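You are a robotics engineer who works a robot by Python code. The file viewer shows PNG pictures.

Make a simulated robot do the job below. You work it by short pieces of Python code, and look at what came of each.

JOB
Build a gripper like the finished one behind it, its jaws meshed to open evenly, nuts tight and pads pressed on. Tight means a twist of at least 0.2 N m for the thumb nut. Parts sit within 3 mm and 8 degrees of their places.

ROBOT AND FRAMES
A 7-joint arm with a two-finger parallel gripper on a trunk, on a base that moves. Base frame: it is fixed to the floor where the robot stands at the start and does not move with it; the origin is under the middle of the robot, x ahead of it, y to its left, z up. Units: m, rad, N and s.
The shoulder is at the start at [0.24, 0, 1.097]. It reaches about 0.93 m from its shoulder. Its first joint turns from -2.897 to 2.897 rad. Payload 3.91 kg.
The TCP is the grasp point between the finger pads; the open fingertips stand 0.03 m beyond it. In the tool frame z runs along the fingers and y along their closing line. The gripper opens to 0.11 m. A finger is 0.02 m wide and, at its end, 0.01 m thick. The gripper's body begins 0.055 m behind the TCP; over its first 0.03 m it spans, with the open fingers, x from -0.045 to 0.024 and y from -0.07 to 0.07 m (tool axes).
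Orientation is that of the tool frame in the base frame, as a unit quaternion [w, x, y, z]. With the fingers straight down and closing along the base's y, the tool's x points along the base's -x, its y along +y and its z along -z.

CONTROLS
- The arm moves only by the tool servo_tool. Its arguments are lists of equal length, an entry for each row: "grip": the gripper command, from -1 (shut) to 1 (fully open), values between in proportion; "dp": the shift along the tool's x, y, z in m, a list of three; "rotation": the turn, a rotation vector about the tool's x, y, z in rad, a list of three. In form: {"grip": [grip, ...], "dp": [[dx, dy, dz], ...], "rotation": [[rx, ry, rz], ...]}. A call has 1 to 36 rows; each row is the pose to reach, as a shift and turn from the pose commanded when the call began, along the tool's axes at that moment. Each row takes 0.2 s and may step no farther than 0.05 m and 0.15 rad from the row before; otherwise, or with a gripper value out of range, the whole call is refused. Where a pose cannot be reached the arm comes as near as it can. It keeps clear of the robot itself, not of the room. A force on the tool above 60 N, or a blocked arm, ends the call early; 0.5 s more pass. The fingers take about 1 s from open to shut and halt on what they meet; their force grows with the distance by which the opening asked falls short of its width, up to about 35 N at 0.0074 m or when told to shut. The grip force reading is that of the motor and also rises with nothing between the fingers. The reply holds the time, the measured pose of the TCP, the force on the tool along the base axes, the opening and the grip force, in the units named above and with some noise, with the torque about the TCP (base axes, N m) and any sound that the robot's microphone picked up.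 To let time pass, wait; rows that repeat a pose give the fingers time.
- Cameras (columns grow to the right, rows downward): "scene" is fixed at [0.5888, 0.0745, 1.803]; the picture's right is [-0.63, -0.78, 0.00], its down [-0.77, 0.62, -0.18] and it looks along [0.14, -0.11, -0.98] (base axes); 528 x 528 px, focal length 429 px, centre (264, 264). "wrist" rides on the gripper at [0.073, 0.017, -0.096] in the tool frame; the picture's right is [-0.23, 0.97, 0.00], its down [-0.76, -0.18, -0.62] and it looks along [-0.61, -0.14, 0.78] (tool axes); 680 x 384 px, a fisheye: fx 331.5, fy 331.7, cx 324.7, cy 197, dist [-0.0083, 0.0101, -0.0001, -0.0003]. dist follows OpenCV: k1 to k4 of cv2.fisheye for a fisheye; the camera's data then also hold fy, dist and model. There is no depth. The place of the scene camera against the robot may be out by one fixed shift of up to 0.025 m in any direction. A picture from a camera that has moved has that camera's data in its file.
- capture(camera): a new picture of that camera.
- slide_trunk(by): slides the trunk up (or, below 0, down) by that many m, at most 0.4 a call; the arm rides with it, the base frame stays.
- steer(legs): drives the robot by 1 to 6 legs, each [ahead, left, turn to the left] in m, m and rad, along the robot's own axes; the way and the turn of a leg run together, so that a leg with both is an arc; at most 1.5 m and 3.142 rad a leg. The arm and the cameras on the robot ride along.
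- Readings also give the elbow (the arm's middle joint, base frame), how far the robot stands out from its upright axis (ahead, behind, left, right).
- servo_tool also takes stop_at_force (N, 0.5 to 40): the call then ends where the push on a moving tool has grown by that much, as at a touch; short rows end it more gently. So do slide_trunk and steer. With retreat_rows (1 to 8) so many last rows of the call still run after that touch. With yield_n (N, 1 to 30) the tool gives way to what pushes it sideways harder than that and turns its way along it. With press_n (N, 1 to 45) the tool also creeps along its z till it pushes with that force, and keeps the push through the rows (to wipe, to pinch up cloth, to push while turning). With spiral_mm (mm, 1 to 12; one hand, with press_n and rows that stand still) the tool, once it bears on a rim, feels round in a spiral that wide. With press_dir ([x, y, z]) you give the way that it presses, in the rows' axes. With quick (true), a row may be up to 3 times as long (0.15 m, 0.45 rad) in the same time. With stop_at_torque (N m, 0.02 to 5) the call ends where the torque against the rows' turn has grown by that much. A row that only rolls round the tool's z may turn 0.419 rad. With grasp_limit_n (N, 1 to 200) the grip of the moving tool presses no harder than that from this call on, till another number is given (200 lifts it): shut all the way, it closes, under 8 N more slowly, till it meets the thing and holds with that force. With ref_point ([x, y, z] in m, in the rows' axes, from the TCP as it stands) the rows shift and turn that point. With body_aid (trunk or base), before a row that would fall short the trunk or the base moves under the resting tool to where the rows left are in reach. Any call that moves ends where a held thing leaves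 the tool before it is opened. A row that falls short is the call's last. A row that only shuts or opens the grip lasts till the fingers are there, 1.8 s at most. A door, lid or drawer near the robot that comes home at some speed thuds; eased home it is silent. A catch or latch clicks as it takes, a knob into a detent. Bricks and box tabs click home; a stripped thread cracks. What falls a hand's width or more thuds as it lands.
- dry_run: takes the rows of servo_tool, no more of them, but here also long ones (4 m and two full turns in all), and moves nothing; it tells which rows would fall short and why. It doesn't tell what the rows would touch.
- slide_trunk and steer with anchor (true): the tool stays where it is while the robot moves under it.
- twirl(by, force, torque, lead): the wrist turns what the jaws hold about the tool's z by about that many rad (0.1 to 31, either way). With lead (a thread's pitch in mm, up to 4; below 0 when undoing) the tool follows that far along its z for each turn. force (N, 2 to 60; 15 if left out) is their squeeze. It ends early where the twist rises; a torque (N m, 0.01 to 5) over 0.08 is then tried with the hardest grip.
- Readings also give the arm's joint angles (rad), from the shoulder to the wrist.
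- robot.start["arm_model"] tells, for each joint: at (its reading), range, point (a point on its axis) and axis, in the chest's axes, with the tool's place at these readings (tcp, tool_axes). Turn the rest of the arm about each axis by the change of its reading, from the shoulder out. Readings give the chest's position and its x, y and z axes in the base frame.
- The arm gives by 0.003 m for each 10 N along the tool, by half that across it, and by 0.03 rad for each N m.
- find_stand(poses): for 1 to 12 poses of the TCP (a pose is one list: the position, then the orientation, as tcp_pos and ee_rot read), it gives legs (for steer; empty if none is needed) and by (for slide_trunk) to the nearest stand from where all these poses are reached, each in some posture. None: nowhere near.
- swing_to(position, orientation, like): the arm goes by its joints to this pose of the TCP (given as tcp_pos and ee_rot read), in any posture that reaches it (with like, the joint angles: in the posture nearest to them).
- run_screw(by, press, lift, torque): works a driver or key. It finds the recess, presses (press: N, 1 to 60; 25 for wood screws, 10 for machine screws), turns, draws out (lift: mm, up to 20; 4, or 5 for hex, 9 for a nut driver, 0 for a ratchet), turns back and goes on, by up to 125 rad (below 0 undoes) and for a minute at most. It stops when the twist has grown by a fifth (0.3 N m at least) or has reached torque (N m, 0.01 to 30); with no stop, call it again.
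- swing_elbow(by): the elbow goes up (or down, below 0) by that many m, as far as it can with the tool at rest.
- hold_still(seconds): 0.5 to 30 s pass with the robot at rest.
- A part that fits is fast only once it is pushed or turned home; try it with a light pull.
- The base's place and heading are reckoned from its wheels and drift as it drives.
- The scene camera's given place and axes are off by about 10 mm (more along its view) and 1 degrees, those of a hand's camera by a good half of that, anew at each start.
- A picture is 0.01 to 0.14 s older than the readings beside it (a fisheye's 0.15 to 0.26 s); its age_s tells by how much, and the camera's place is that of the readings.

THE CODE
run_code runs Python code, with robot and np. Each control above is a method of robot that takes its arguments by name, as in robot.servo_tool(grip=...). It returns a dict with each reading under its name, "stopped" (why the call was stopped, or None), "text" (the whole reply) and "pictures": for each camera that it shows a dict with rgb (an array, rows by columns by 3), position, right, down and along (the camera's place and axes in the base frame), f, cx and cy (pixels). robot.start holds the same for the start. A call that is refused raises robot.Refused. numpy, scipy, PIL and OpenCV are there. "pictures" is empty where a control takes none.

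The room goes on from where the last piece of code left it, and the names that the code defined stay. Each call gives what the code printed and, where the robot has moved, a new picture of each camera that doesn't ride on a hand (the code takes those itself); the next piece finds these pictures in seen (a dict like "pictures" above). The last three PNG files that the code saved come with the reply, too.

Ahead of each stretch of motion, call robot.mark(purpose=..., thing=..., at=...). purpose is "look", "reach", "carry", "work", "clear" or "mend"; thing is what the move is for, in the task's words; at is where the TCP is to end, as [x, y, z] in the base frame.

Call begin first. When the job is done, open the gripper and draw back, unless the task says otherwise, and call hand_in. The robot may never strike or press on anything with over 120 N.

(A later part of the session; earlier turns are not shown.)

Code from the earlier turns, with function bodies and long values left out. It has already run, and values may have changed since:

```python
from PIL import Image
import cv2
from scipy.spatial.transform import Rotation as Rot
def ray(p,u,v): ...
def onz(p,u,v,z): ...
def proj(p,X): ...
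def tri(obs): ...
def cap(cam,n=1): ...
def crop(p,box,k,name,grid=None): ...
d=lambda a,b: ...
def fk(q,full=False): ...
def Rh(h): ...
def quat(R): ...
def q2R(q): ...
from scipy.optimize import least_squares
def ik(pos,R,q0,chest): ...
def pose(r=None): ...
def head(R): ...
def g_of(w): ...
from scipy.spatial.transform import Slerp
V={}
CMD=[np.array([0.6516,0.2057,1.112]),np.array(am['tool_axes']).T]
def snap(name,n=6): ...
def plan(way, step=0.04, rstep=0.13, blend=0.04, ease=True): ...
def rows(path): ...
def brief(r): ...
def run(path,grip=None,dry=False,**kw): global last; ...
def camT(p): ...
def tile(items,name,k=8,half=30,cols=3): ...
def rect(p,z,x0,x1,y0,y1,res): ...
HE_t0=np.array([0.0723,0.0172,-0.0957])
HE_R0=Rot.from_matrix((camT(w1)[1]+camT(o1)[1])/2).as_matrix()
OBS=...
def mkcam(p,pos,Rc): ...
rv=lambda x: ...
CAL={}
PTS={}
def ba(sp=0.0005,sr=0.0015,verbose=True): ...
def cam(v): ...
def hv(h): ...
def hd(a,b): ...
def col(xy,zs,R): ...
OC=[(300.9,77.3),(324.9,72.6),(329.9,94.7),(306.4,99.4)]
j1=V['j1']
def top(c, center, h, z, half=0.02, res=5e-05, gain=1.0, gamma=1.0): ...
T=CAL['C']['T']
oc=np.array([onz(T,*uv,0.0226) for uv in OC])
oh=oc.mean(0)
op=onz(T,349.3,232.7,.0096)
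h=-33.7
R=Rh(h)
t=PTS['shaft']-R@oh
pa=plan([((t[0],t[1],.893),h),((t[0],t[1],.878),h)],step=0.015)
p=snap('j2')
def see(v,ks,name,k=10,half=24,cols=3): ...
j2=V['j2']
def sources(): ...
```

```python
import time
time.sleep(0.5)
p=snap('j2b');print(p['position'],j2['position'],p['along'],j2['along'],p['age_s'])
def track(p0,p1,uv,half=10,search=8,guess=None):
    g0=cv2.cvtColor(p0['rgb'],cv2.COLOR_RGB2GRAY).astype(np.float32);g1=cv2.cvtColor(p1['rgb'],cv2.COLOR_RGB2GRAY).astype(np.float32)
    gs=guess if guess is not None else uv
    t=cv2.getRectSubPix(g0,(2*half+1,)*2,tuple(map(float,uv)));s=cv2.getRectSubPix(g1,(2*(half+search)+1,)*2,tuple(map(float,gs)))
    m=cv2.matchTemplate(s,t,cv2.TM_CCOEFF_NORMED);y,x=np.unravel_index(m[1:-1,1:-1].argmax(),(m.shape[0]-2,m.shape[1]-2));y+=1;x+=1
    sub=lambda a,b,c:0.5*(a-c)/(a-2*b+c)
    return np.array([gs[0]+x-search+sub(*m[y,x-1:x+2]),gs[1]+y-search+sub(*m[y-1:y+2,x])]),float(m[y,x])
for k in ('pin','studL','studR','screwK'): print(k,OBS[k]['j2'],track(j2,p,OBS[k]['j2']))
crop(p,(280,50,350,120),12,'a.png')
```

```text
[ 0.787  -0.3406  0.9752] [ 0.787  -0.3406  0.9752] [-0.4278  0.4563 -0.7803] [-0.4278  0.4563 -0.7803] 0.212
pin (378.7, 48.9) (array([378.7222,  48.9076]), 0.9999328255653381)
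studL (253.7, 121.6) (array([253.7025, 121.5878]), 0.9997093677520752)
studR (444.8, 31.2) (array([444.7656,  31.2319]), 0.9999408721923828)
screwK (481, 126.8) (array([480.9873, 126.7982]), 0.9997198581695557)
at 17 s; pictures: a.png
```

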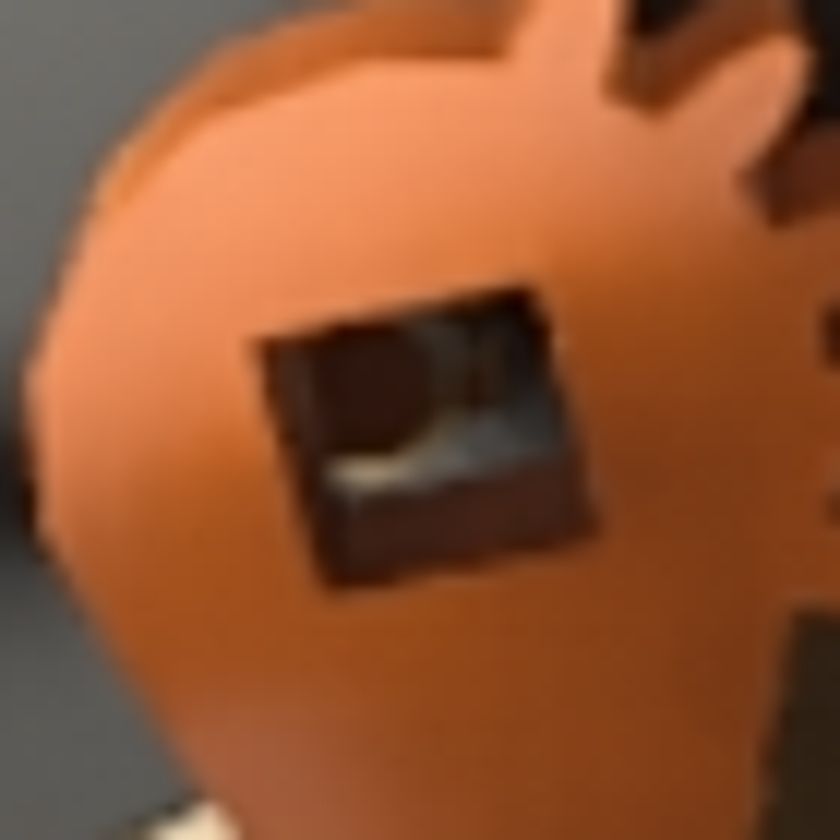

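```python
last=robot.hold_still(seconds=0.5);brief(last)
p=snap('j2b');print(p['position'],j2['position'],p['along'],j2['along'],p['age_s'])
for k in ('pin','studL','studR','screwK','bl4'):
    a=track(j2,p,OBS[k]['j2']);print(k,OBS[k]['j2'],a)
crop(p,(280,50,350,120),12,'a.png')
```

```text
t 17.3 tcp [ 0.734  -0.2864  0.8786] head -33.61 z [-0.0008  0.0044 -1.    ] F [-0.4, 0.9, 1.0] M [-0.01, -0.02, -0.02] w 0.0145 gf 34.7 stop None
   q [-0.297, 1.52, 1.585, 2.087, -1.52, -1.585, 1.937] trunk [-0.612, 0.07] tcp-cmd [-0.0018 -0.0004  0.0006] tcp-fk [0.3239 0.0008 1.0995]
   > mean force: [0.37, -0.19, 0.04]
[ 0.7868 -0.3408  0.9751] [ 0.787  -0.3406  0.9752] [-0.4276  0.4567 -0.7801] [-0.4278  0.4563 -0.7803] 0.224
pin (378.7, 48.9) (array([378.7909,  48.8765]), 0.9942430257797241)
studL (253.7, 121.6) (array([253.887 , 121.4956]), 0.9934398531913757)
studR (444.8, 31.2) (array([444.8815,  31.104 ]), 0.98304283618927)
screwK (481, 126.8) (array([481.0849, 126.6994]), 0.9831733107566833)
bl4 (472.7, 112.8) (array([472.9079, 112.7622]), 0.9976308941841125)
at 17 s; pictures: scene, a.png
```

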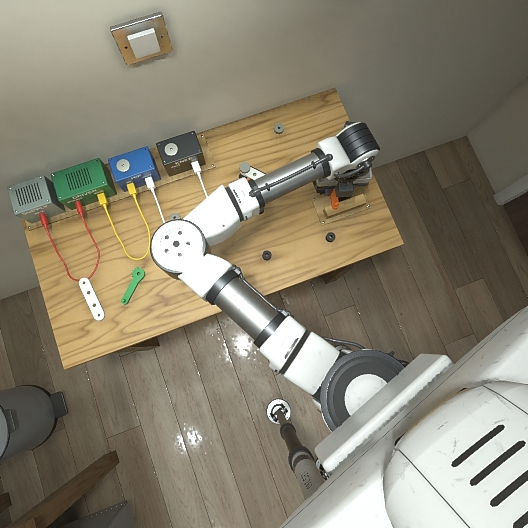

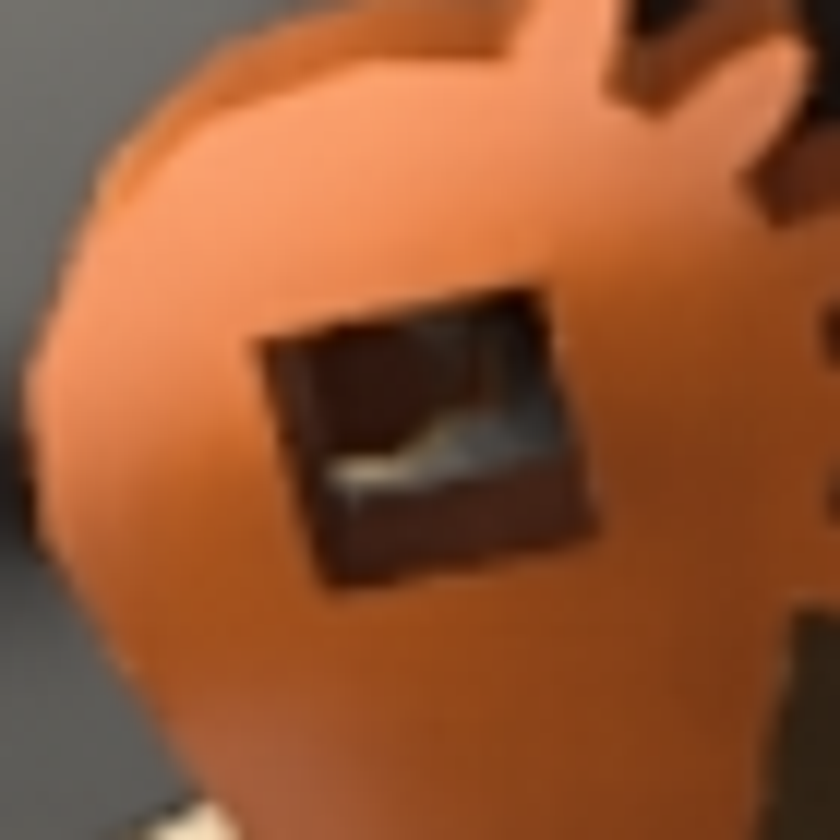

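```python
def fuse(p):
    Rc=np.stack([p['right'],p['down'],p['along']],1);Rcam=Rot.from_matrix(Rc@HE_R0.T).as_matrix()
    p.setdefault('tcp_read',p['tcp']);p.setdefault('R_read',p['R'])
    p['tcp']=(p['tcp_read']+p['cmd'][0]+p['position']-Rcam@HE_t0)/3
    p['R']=Rot.from_matrix([p['R_read'],Rcam,fk(p['q'])[1]]).mean().as_matrix()
for p in V.values(): fuse(p)
_snap=snap
def snap(name,n=6):
    p=_snap(name,n);fuse(p);return p
OBS['bl3']['j2']=(481.3,147.4);OBS['nut1']['j2']=(4.8,228.4);OBS['g_hole']['j2']=(37.7,295.5)
ba(sp=0.001,sr=0.003,verbose=['shaft','pin','studL','studR'])
def intool(v,X): c=cam(v);return c['R'].T@(np.array(X)-c['tcp'])
T=CAL['C']['T'];oc=np.array([onz(T,*uv,0.0226) for uv in OC]);oh=oc.mean(0)
s_=intool('j2',PTS['shaft']);print(s_,oh,s_-oh)
L,Rr_,pn=[intool('j2',PTS[k]) for k in ('studL','studR','pin')];print('by symmetry',L+Rr_-pn-oh,np.linalg.norm(L-Rr_),np.linalg.norm(s_-pn),hd(L,Rr_))
```

```text
cost 37.14982426155812 dof 128
HE [ 0.0028 -0.0022 -0.0076  0.0013 -0.0079 -0.0013] [0.0007 0.0004 0.001  0.0026 0.0021 0.0022]
S [-0.007   0.0026 -0.0067  0.0005  0.0275  0.0031]
zt 0.7999884165390092 0.0004829474669782587 fing [-0.0007  0.0007  0.0003]
j1 [-0.0002  0.0024  0.0008 -0.0014  0.0004 -0.0101]
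j2 [-0.0001 -0.0008 -0.     -0.0022 -0.0004 -0.0004]
o1 [-0.     -0.0004 -0.0004 -0.0006 -0.0001  0.0011]
o2 [ 0.0004 -0.0007 -0.0002  0.0023 -0.0003  0.0022]
o3 [ 0.0002 -0.0001 -0.0007  0.      0.0002 -0.0004]
w1 [-0.0003  0.0004  0.0006  0.0023  0.0001  0.0015]
studL [ 0.7719 -0.2777  0.8583] sd [0.0008 0.0009 0.001 ] {'S': [-0.3, 0.5], 'w1': [-0.1, 0.4], 'j2': [0.1, -0.0]}
studR [ 0.7443 -0.358   0.8568] sd [0.001  0.0011 0.0012] {'S': [0.1, 0.1], 'w1': [-0.7, -0.1], 'j2': [-0.1, -0.0]}
shaft [ 0.764  -0.3024  0.8446] sd [0.0008 0.0009 0.001 ] {'S': [-0.1, -0.0], 'w1': [-0.2, -0.0], 'j1': [-0.1, -0.1], 'j2': [0.1, 0.0]}
pin [ 0.753  -0.3332  0.8443] sd [0.0009 0.001  0.0011] {'S': [-0.1, 0.2], 'w1': [0.1, 0.0], 'j1': [0.2, -0.1], 'j2': [-0.1, 0.0]}
[ 0.0326 -0.003   0.0341] [0.0335 0.0005 0.0226] [-0.001  -0.0035  0.0115]
by symmetry [-0.0016 -0.003  -0.0147] 0.08493354303462902 0.03271702458874744 75.36116513608954
at 17 s; pictures: none, as the robot has not moved
```

```python
def nudge(d,dh=0,n=2,**kw):
    p1=CMD[0]+CMD[1]@np.array(d);R1=rv([0,0,np.radians(dh)])@CMD[1];sl=Slerp([0,1],Rot.from_matrix([CMD[1],R1]))
    return run([(CMD[0]+(p1-CMD[0])*s,sl(s).as_matrix()) for s in np.sin(np.linspace(0,1,n+1)[1:]*np.pi/2)],**kw)
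r=nudge([-.0012,-.0033,.0025],n=3)
p=snap('j3')
def pnp(v,obs,sp=.002,sr=.003):
    # pose of view v from known points; obs: {name:(u,v)}
    T=CAL['C']['T'];Rt=np.stack([T['right'],T['down'],T['along']],1);p=V[v];X=np.array([PTS[k] for k in obs]);uv=np.array([obs[k] for k in obs])
    def mk(e):
        R=p['R']@rv(e[3:]);t=p['tcp']+e[:3];c=mkcam(p,t+R@T['position'],R@Rt);c['tcp']=t;c['R']=R;return c
    s=least_squares(lambda e:np.r_[(proj(mk(e),X)-uv).ravel()/.3,e[:3]/sp,e[3:]/sr],np.zeros(6),x_scale=.001,loss='soft_l1',f_scale=2)
    CAL['C'][v]=mk(s.x);print('pnp',s.x,np.round(s.fun[:-6]*.3,1));return CAL['C'][v]
def follow(v0,v1,ks,half=9,search=14):
    c=cam(v1);o={}
    for k in ks:
        a,sc=track(V[v0],V[v1],OBS[k][v0],half,search,proj(c,PTS[k])[0]);print(k,a,round(sc,2))
        if sc>.8:o[k]=tuple(a)
    return o
o=follow('j2','j3',['pin','studL','studR','screwK','bl4','g_hole'])
pnp('j3',o);print(intool('j3',PTS['shaft'])-oh)
tile([(p,315,84,proj(T,[oh+[0,0,.009]]))],'a.png',k=16,half=25)
```

```text
t 18.1 tcp [ 0.7359 -0.2828  0.8763] head -33.61 z [-0.0008  0.0044 -1.    ] F [0.0, -0.4, 0.7] M [0.02, -0.04, -0.04] w 0.0144 gf 34.7 stop None
   q [-0.307, 1.515, 1.592, 2.091, -1.515, -1.583, 1.943] trunk [-0.612, 0.07] tcp-cmd [-0.0007 -0.0002  0.0008] tcp-fk [0.3251 0.0008 1.1008]
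   > joints allow a turn about the tool's z of: [1.047, -4.887]
pin [386.1078  47.4123] 0.91
studL [258.4629 121.5042] 0.96
studR [453.255   30.0608] 0.94
screwK [486.7907 127.0001] 0.91
bl4 [478.9571 113.2207] 0.98
g_hole [ 37.7728 297.1356] 0.98
pnp [-0.0001 -0.0012  0.0002 -0.0031  0.0016 -0.    ] [-0.3  0.4  0.1 -0.   0.1 -0.   0.4  0.  -0.1 -0.3 -0.1 -0.1]
[-0.0004 -0.0007  0.009 ]
at 18 s; pictures: scene, a.png
```

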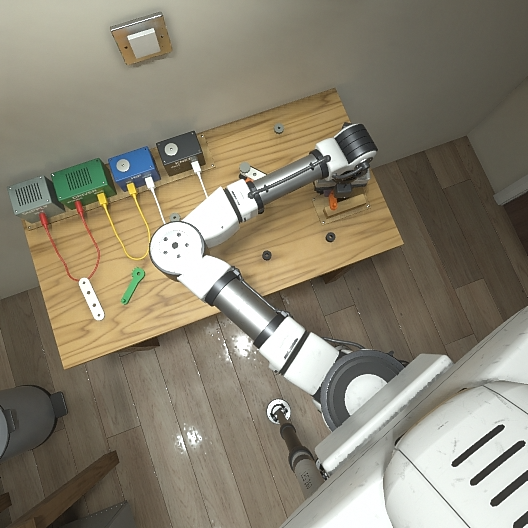

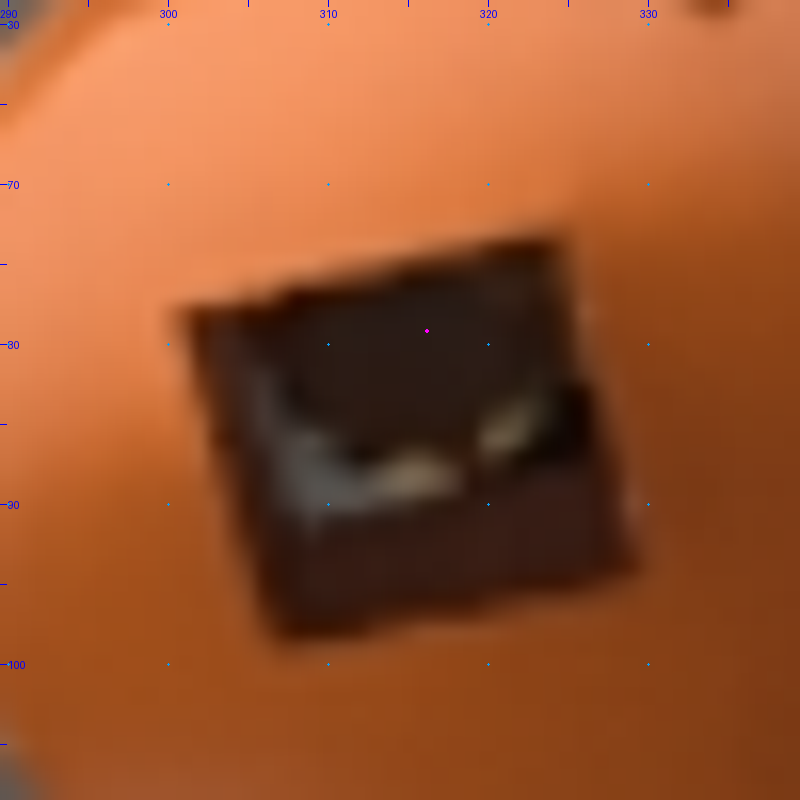

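```python
def descend(dxy,ds,**kw):
    b=CMD[0]+CMD[1]@np.array([dxy[0],dxy[1],0]);R=CMD[1].copy()
    r=run(col(b,b[2]-np.array(ds),R),**kw)
    if r['stopped'] and 'yield_n' not in kw: CMD[0][:2]=b[:2];CMD[1]=R
    return r
r=descend((-.0003,-.0005),np.arange(1,17)*.0012,stop_at_force=4)
p=snap('j4');crop(p,(200,0,520,260),4,'a.png')
```

```text
t 20.1 tcp [ 0.7356 -0.2827  0.8694] head -33.61 z [-0.0008  0.0044 -1.    ] F [-0.9, 0.6, 0.9] M [0.0, 0.0, 0.0] w 0.0144 gf 34.9 stop stopped in row 7: the force on the tool changed by as much as was asked; the commanded pose now lies on the row's line, as far along as the tool got
   q [-0.307, 1.506, 1.602, 2.091, -1.501, -1.578, 1.943] trunk [-0.615, 0.067] tcp-cmd [0. 0. 0.] tcp-fk [0.325  0.0011 1.0994]
   > joints allow a turn about the tool's z of: [1.047, -5.061]
   > stopped in row 7: the force on the tool changed by as much as was asked; the commanded pose now lies on the row's line, as far along as the tool got
at 20 s; pictures: scene, a.png
```

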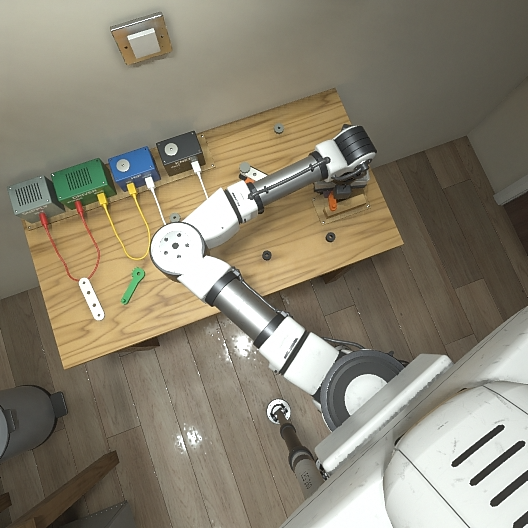

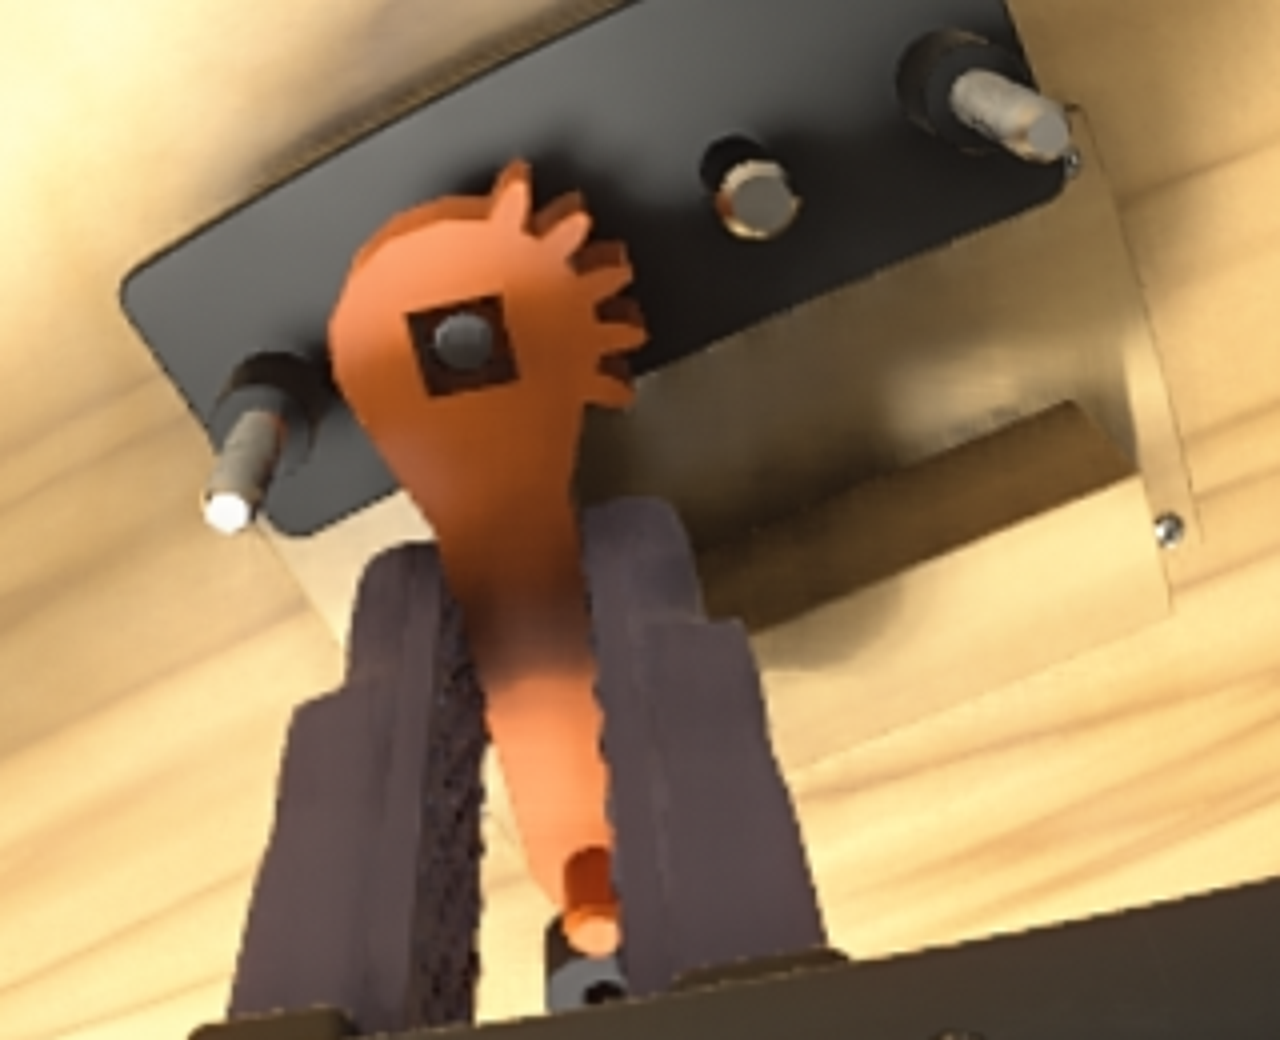

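```python
for k,a in o.items(): OBS[k]['j3']=a
o=follow('j3','j4',['pin','studL','studR','screwK','bl4','g_hole'])
pnp('j4',o);s_=intool('j4',PTS['shaft']);print(s_-oh)
tile([(p,315,84,proj(T,[[oh[0],oh[1],s_[2]]]).tolist()+OC)],'a.png',k=20,half=20)
c=cam('j1');print('j1 heading',head(c['R']),'j4',head(cam('j4')['R']),'jig',hd(PTS['studL'],PTS['studR'])+90)
im=j1['rgb'][15:52,355:393];im=(255*(im/255.)**.55).astype(np.uint8)
Image.fromarray(im).resize((38*25,37*25),Image.NEAREST).save('b.png')
# edge angles of the square foot in j1
im=top(c,PTS['shaft'],-33.6,0.838,0.008,0.00002,gamma=.5)
for i in range(0,800,50): im[i,::6]=(0,0,255);im[::6,i]=(0,0,255)
im2=top(cam('j2'),PTS['shaft'],-33.6,0.838,0.008,0.00002,gamma=.5)
for i in range(0,800,50): im2[i,::6]=(0,0,255);im2[::6,i]=(0,0,255)
Image.fromarray(np.hstack([im,im2])).save('c.png')
```

```text
pin [389.855   50.3126] 0.87
studL [256.8191 127.4417] 0.94
studR [460.8587  32.2772] 0.94
screwK [492.0438 130.8974] 0.93
bl4 [484.77   117.9414] 0.98
g_hole [ 35.8202 300.4628] 0.99
pnp [-0.     -0.0008 -0.0001 -0.0025  0.0008  0.0007] [-0.   0.  -0.   0.1  0.   0.   0.1  0.3 -0.1 -0.5 -0.  -0.1]
[-0.0001 -0.0001  0.0026]
j1 heading -34.440784027423916 j4 -33.66324167531043 jig -18.954419622793765
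at 20 s; pictures: a.png, b.png, c.png
```

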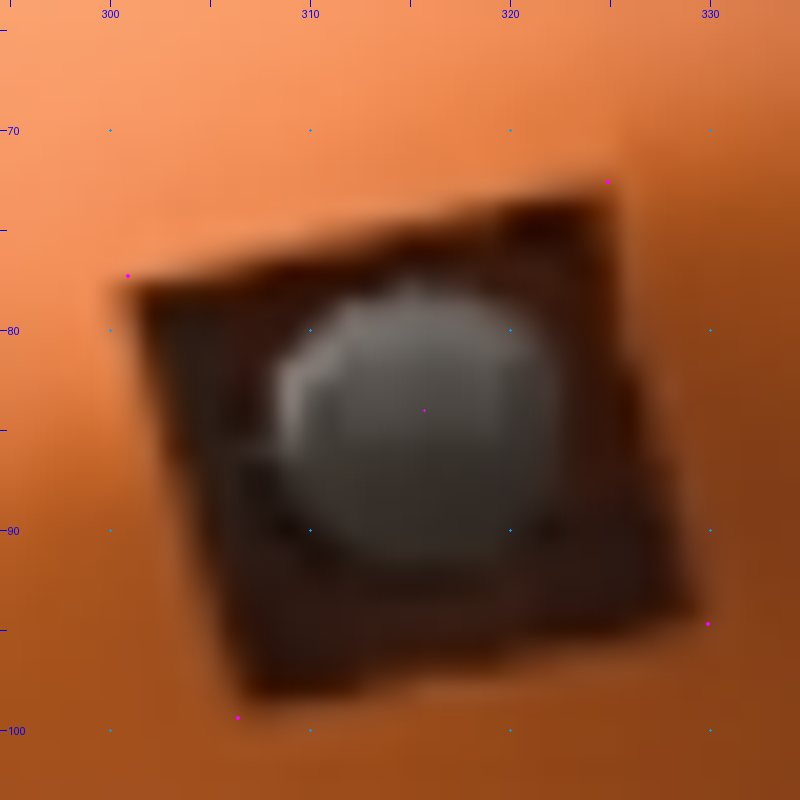

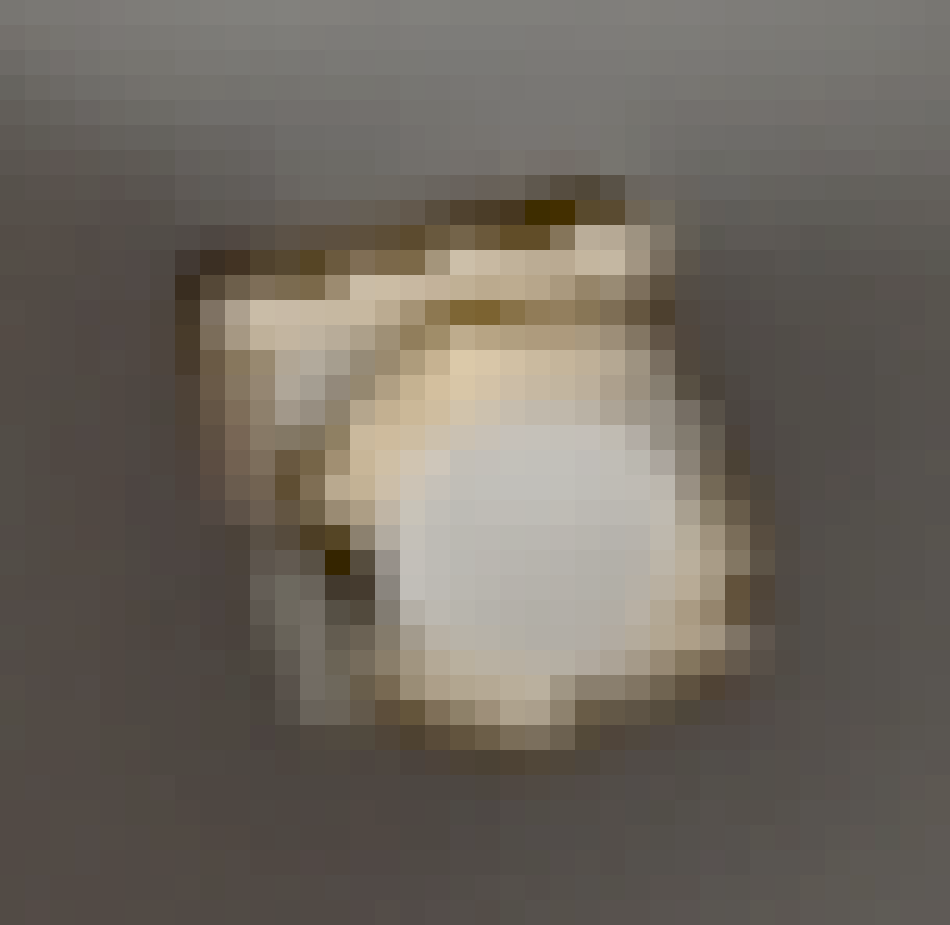

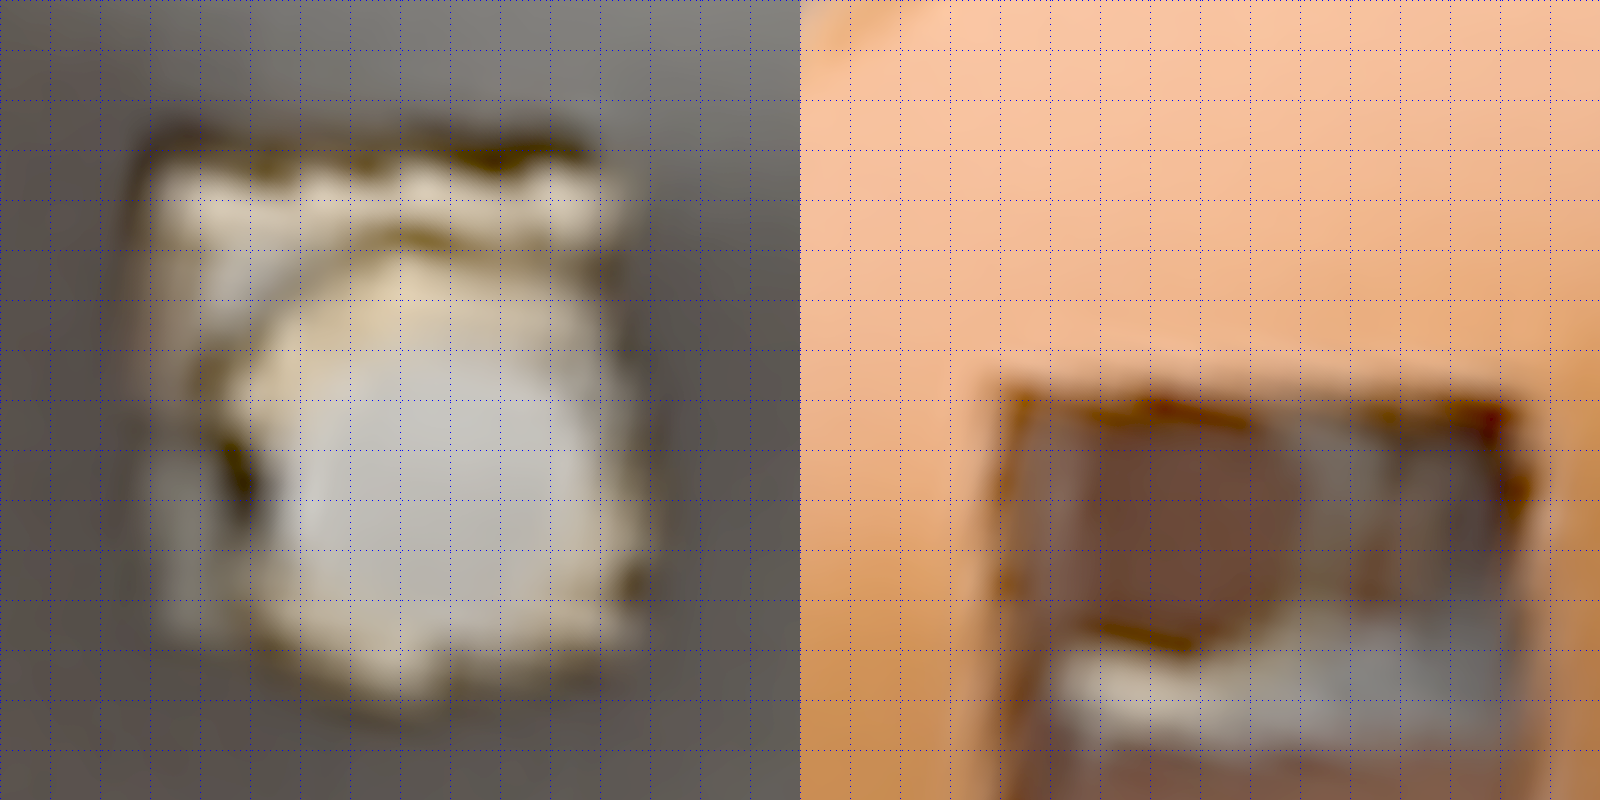

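```python
for k,a in o.items(): OBS[k]['j4']=a
OBS['shaft']['j4']=(315.4,84.9)
r=descend((-.0004,-.00015),np.r_[0.0002,np.arange(1,13)*.001],stop_at_force=6)
p=snap('j5');crop(p,(200,0,520,260),4,'a.png')
```

```text
t 23.4 tcp [ 0.7358 -0.2824  0.8611] head -33.72 z [ 0. -0. -1.] F [-1.2, 0.7, 0.9] M [-0.03, -0.05, -0.01] w 0.0144 gf 34.6 stop stopped in row 13: the force on the tool changed by as much as was asked; the commanded pose now lies on the row's line, as far along as the tool got
   q [-0.311, 1.492, 1.62, 2.091, -1.478, -1.567, 1.946] trunk [-0.615, 0.067] tcp-cmd [0. 0. 0.] tcp-fk [0.3247 0.0008 1.1006]
   > joints allow a turn about the tool's z of: [1.047, -5.061]
   > stopped in row 13: the force on the tool changed by as much as was asked; the commanded pose now lies on the row's line, as far along as the tool got
at 23 s; pictures: scene, a.png
```

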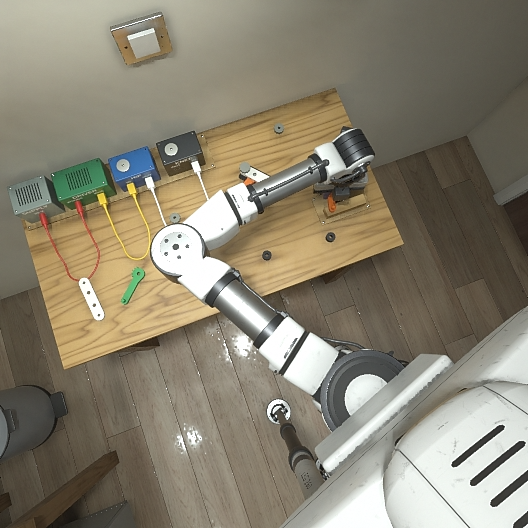

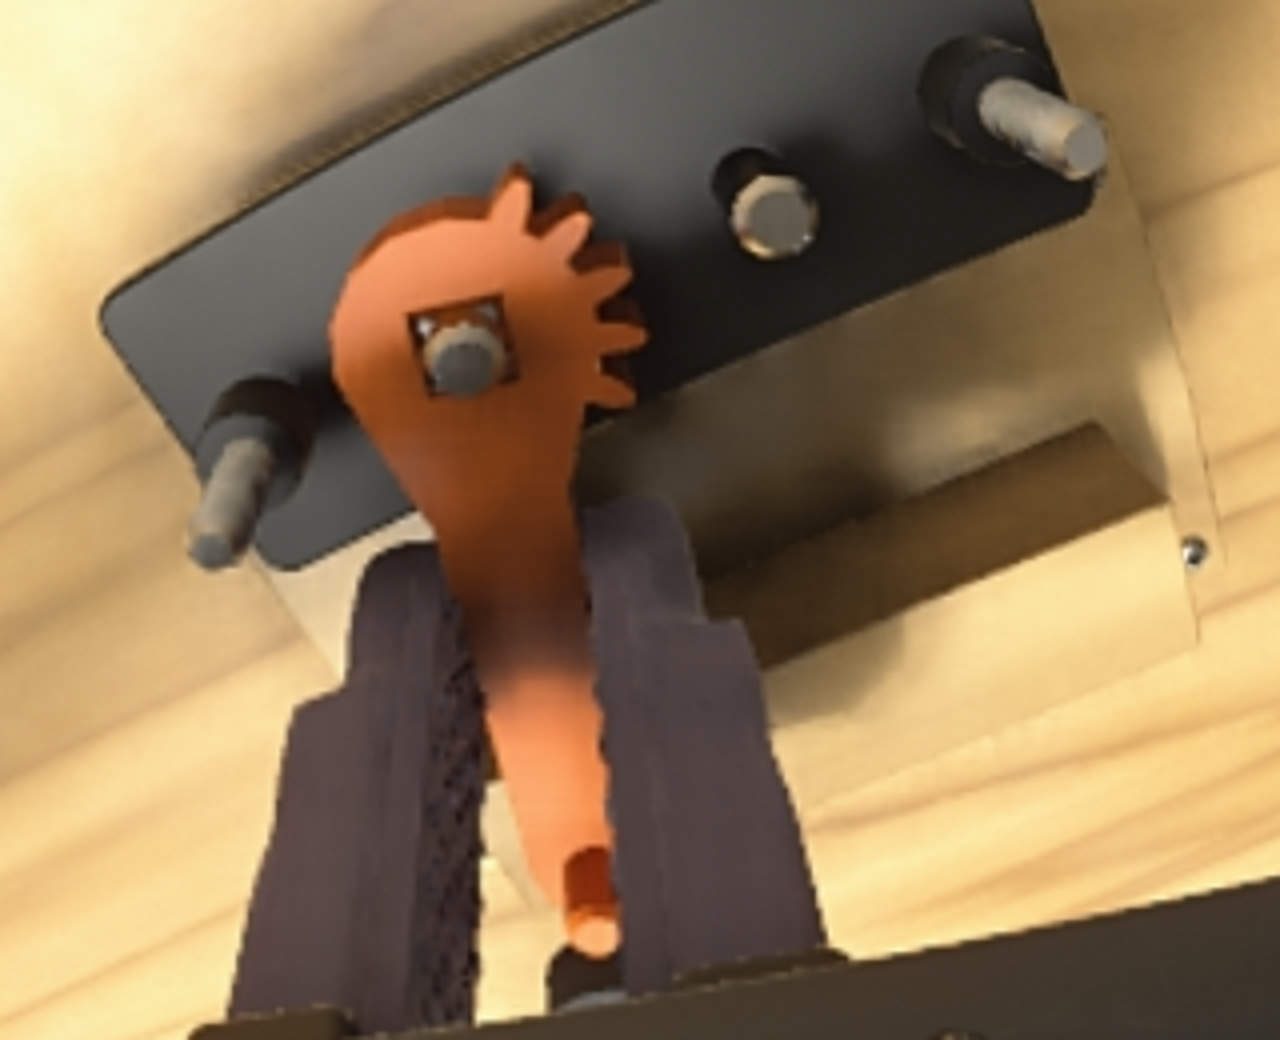

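```python
o=follow('j4','j5',['pin','studL','studR','screwK','bl4','g_hole'])
for k,a in o.items(): OBS[k]['j5']=a
robot.mark(purpose='clear',thing='orange jaw',at=[CMD[0][0],CMD[0][1],0.91])
r=run([(CMD[0].copy(),CMD[1].copy())],grip=g_of(0.034))
p=snap('j6');crop(p,(200,0,520,260),4,'a.png')
cS=CAL['C']['S'];gp=onz(cS,123,300,0.8205);hg=hd(PTS['g_hole'],gp);print(hg,gp,np.linalg.norm((gp-PTS['g_hole'])[:2]))
g=PTS['g_hole']+0.034*hv(hg);g[2]=0.858
pa=plan([((CMD[0][0],CMD[0][1],0.912),-33.7),((0.785,-0.06,0.925),40),((g[0]-.005,g[1]-.015,0.89),hg-6),(g,hg)])
pa=pa+pa[-1:]
r=run(pa,dry=True)
```

```text
pin [393.7486  54.7048] 0.87
studL [245.0106 142.6818] 0.75
studR [469.7345  36.0278] 0.86
screwK [498.1842 136.7795] 0.92
bl4 [491.7328 125.0179] 0.98
g_hole [ 33.3143 306.4886] 0.99
t 24.4 tcp [ 0.7374 -0.2819  0.8614] head -33.72 z [ 0. -0. -1.] F [0.6, 0.8, -0.8] M [0.02, -0.01, 0.03] w 0.0339 gf 0.1 stop None
   q [-0.312, 1.492, 1.618, 2.089, -1.478, -1.567, 1.95] trunk [-0.615, 0.067] tcp-cmd [ 0.001  -0.0002  0.0003] tcp-fk [0.3251 0.0014 1.1002]
   > mean force: [-1.08, -0.16, 0.19]
   > joints allow a turn about the tool's z of: [1.047, -5.061]
117.60512112458605 [0.8417 0.2428 0.8205] 0.06929177696621289
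25 rows every row is in reach
at 24 s; pictures: scene, a.png
```

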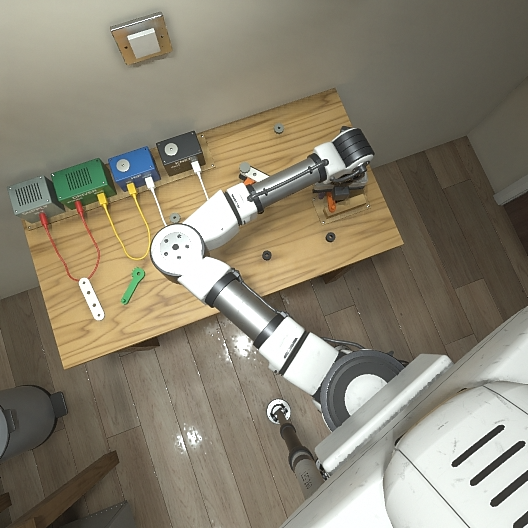

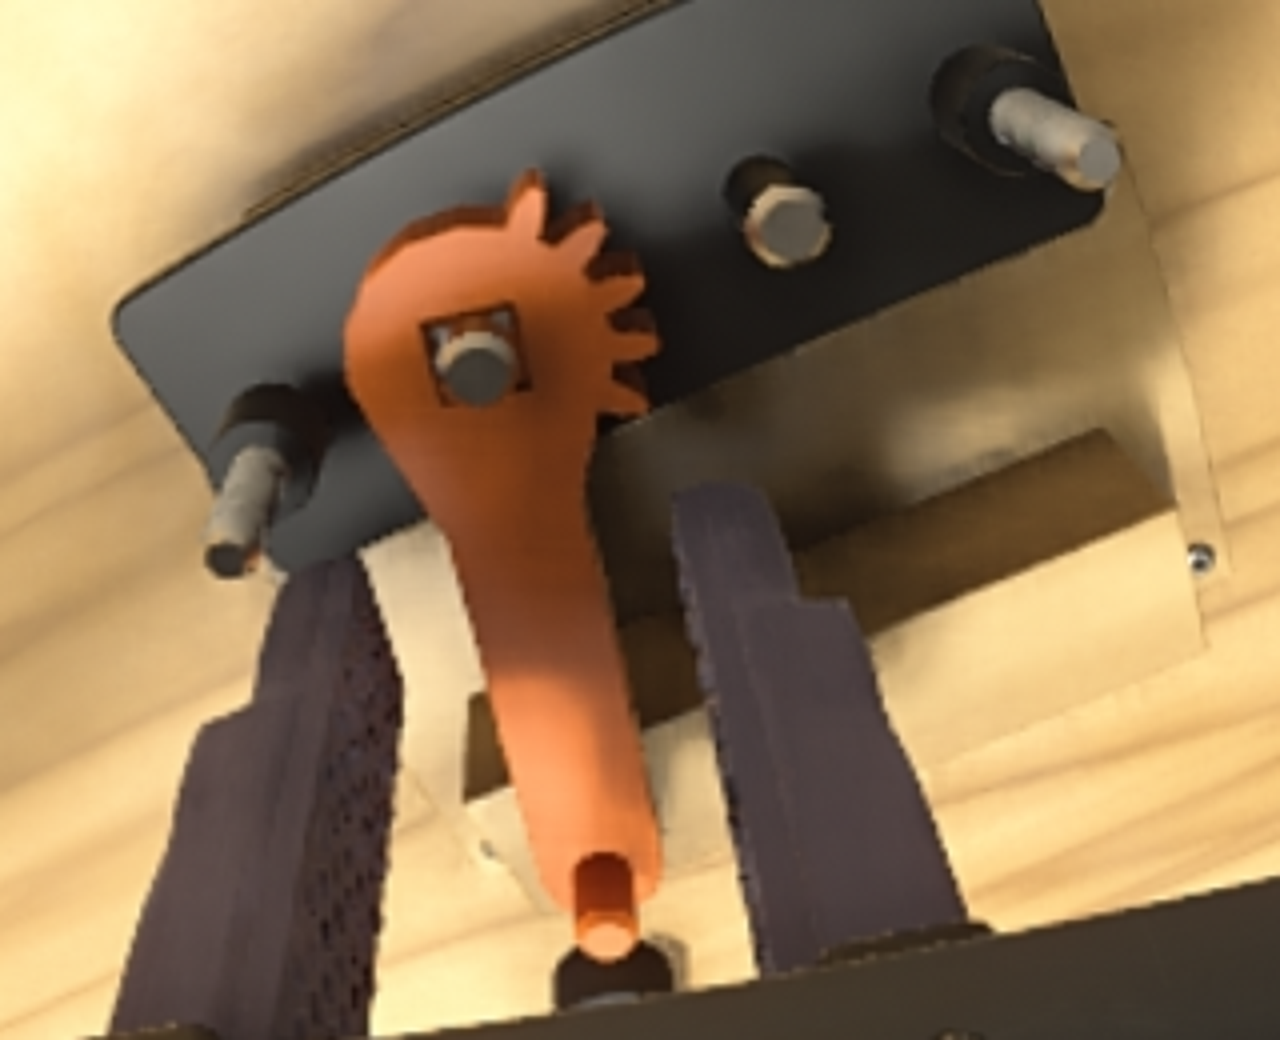

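```python
robot.mark(purpose='reach',thing='green jaw',at=[g[0],g[1],0.831])
r=run(pa)
p=snap('g1');crop(p,(0,0,680,384),2,'a.png')
PTS['g_peg']=gp
see('g1',['g_hole','g_peg','nut1','cov0','cov3','screwB'],'b.png',k=8,half=30)
j6=V['j6']
tile([(j6,319,95),(j6,397,57),(j6,257,139),(j6,475,39),(j6,352,234),(j6,318,205),(j6,496,133),(j6,500,160)],'c.png',k=12,half=15,cols=4)
S1=cap('scene',8)
```

```text
t 29.8 tcp [0.8582 0.2102 0.8555] head 117.74 z [ 0.0007 -0.0027 -1.    ] F [0.1, -0.3, -0.4] M [0.0, 0.0, 0.01] w 0.0339 gf 0.1 stop None
   q [-1.395, 1.463, 1.59, 1.876, -1.463, -1.583, 0.606] trunk [-0.615, 0.067] tcp-cmd [ 0.0001 -0.0013 -0.0025] tcp-fk [ 0.3252 -0.      1.0986]
   > joints allow a turn about the tool's z of: [2.269, -3.665]
g_hole [345.663  181.0183]
g_peg [315.2529  69.9276]
nut1 [354.5811 327.1241]
cov0 [523.2492  35.0494]
cov3 [382.0196 -62.817 ]
screwB [353.9292 379.0906]
at 30 s; pictures: scene, a.png, b.png, c.png
```

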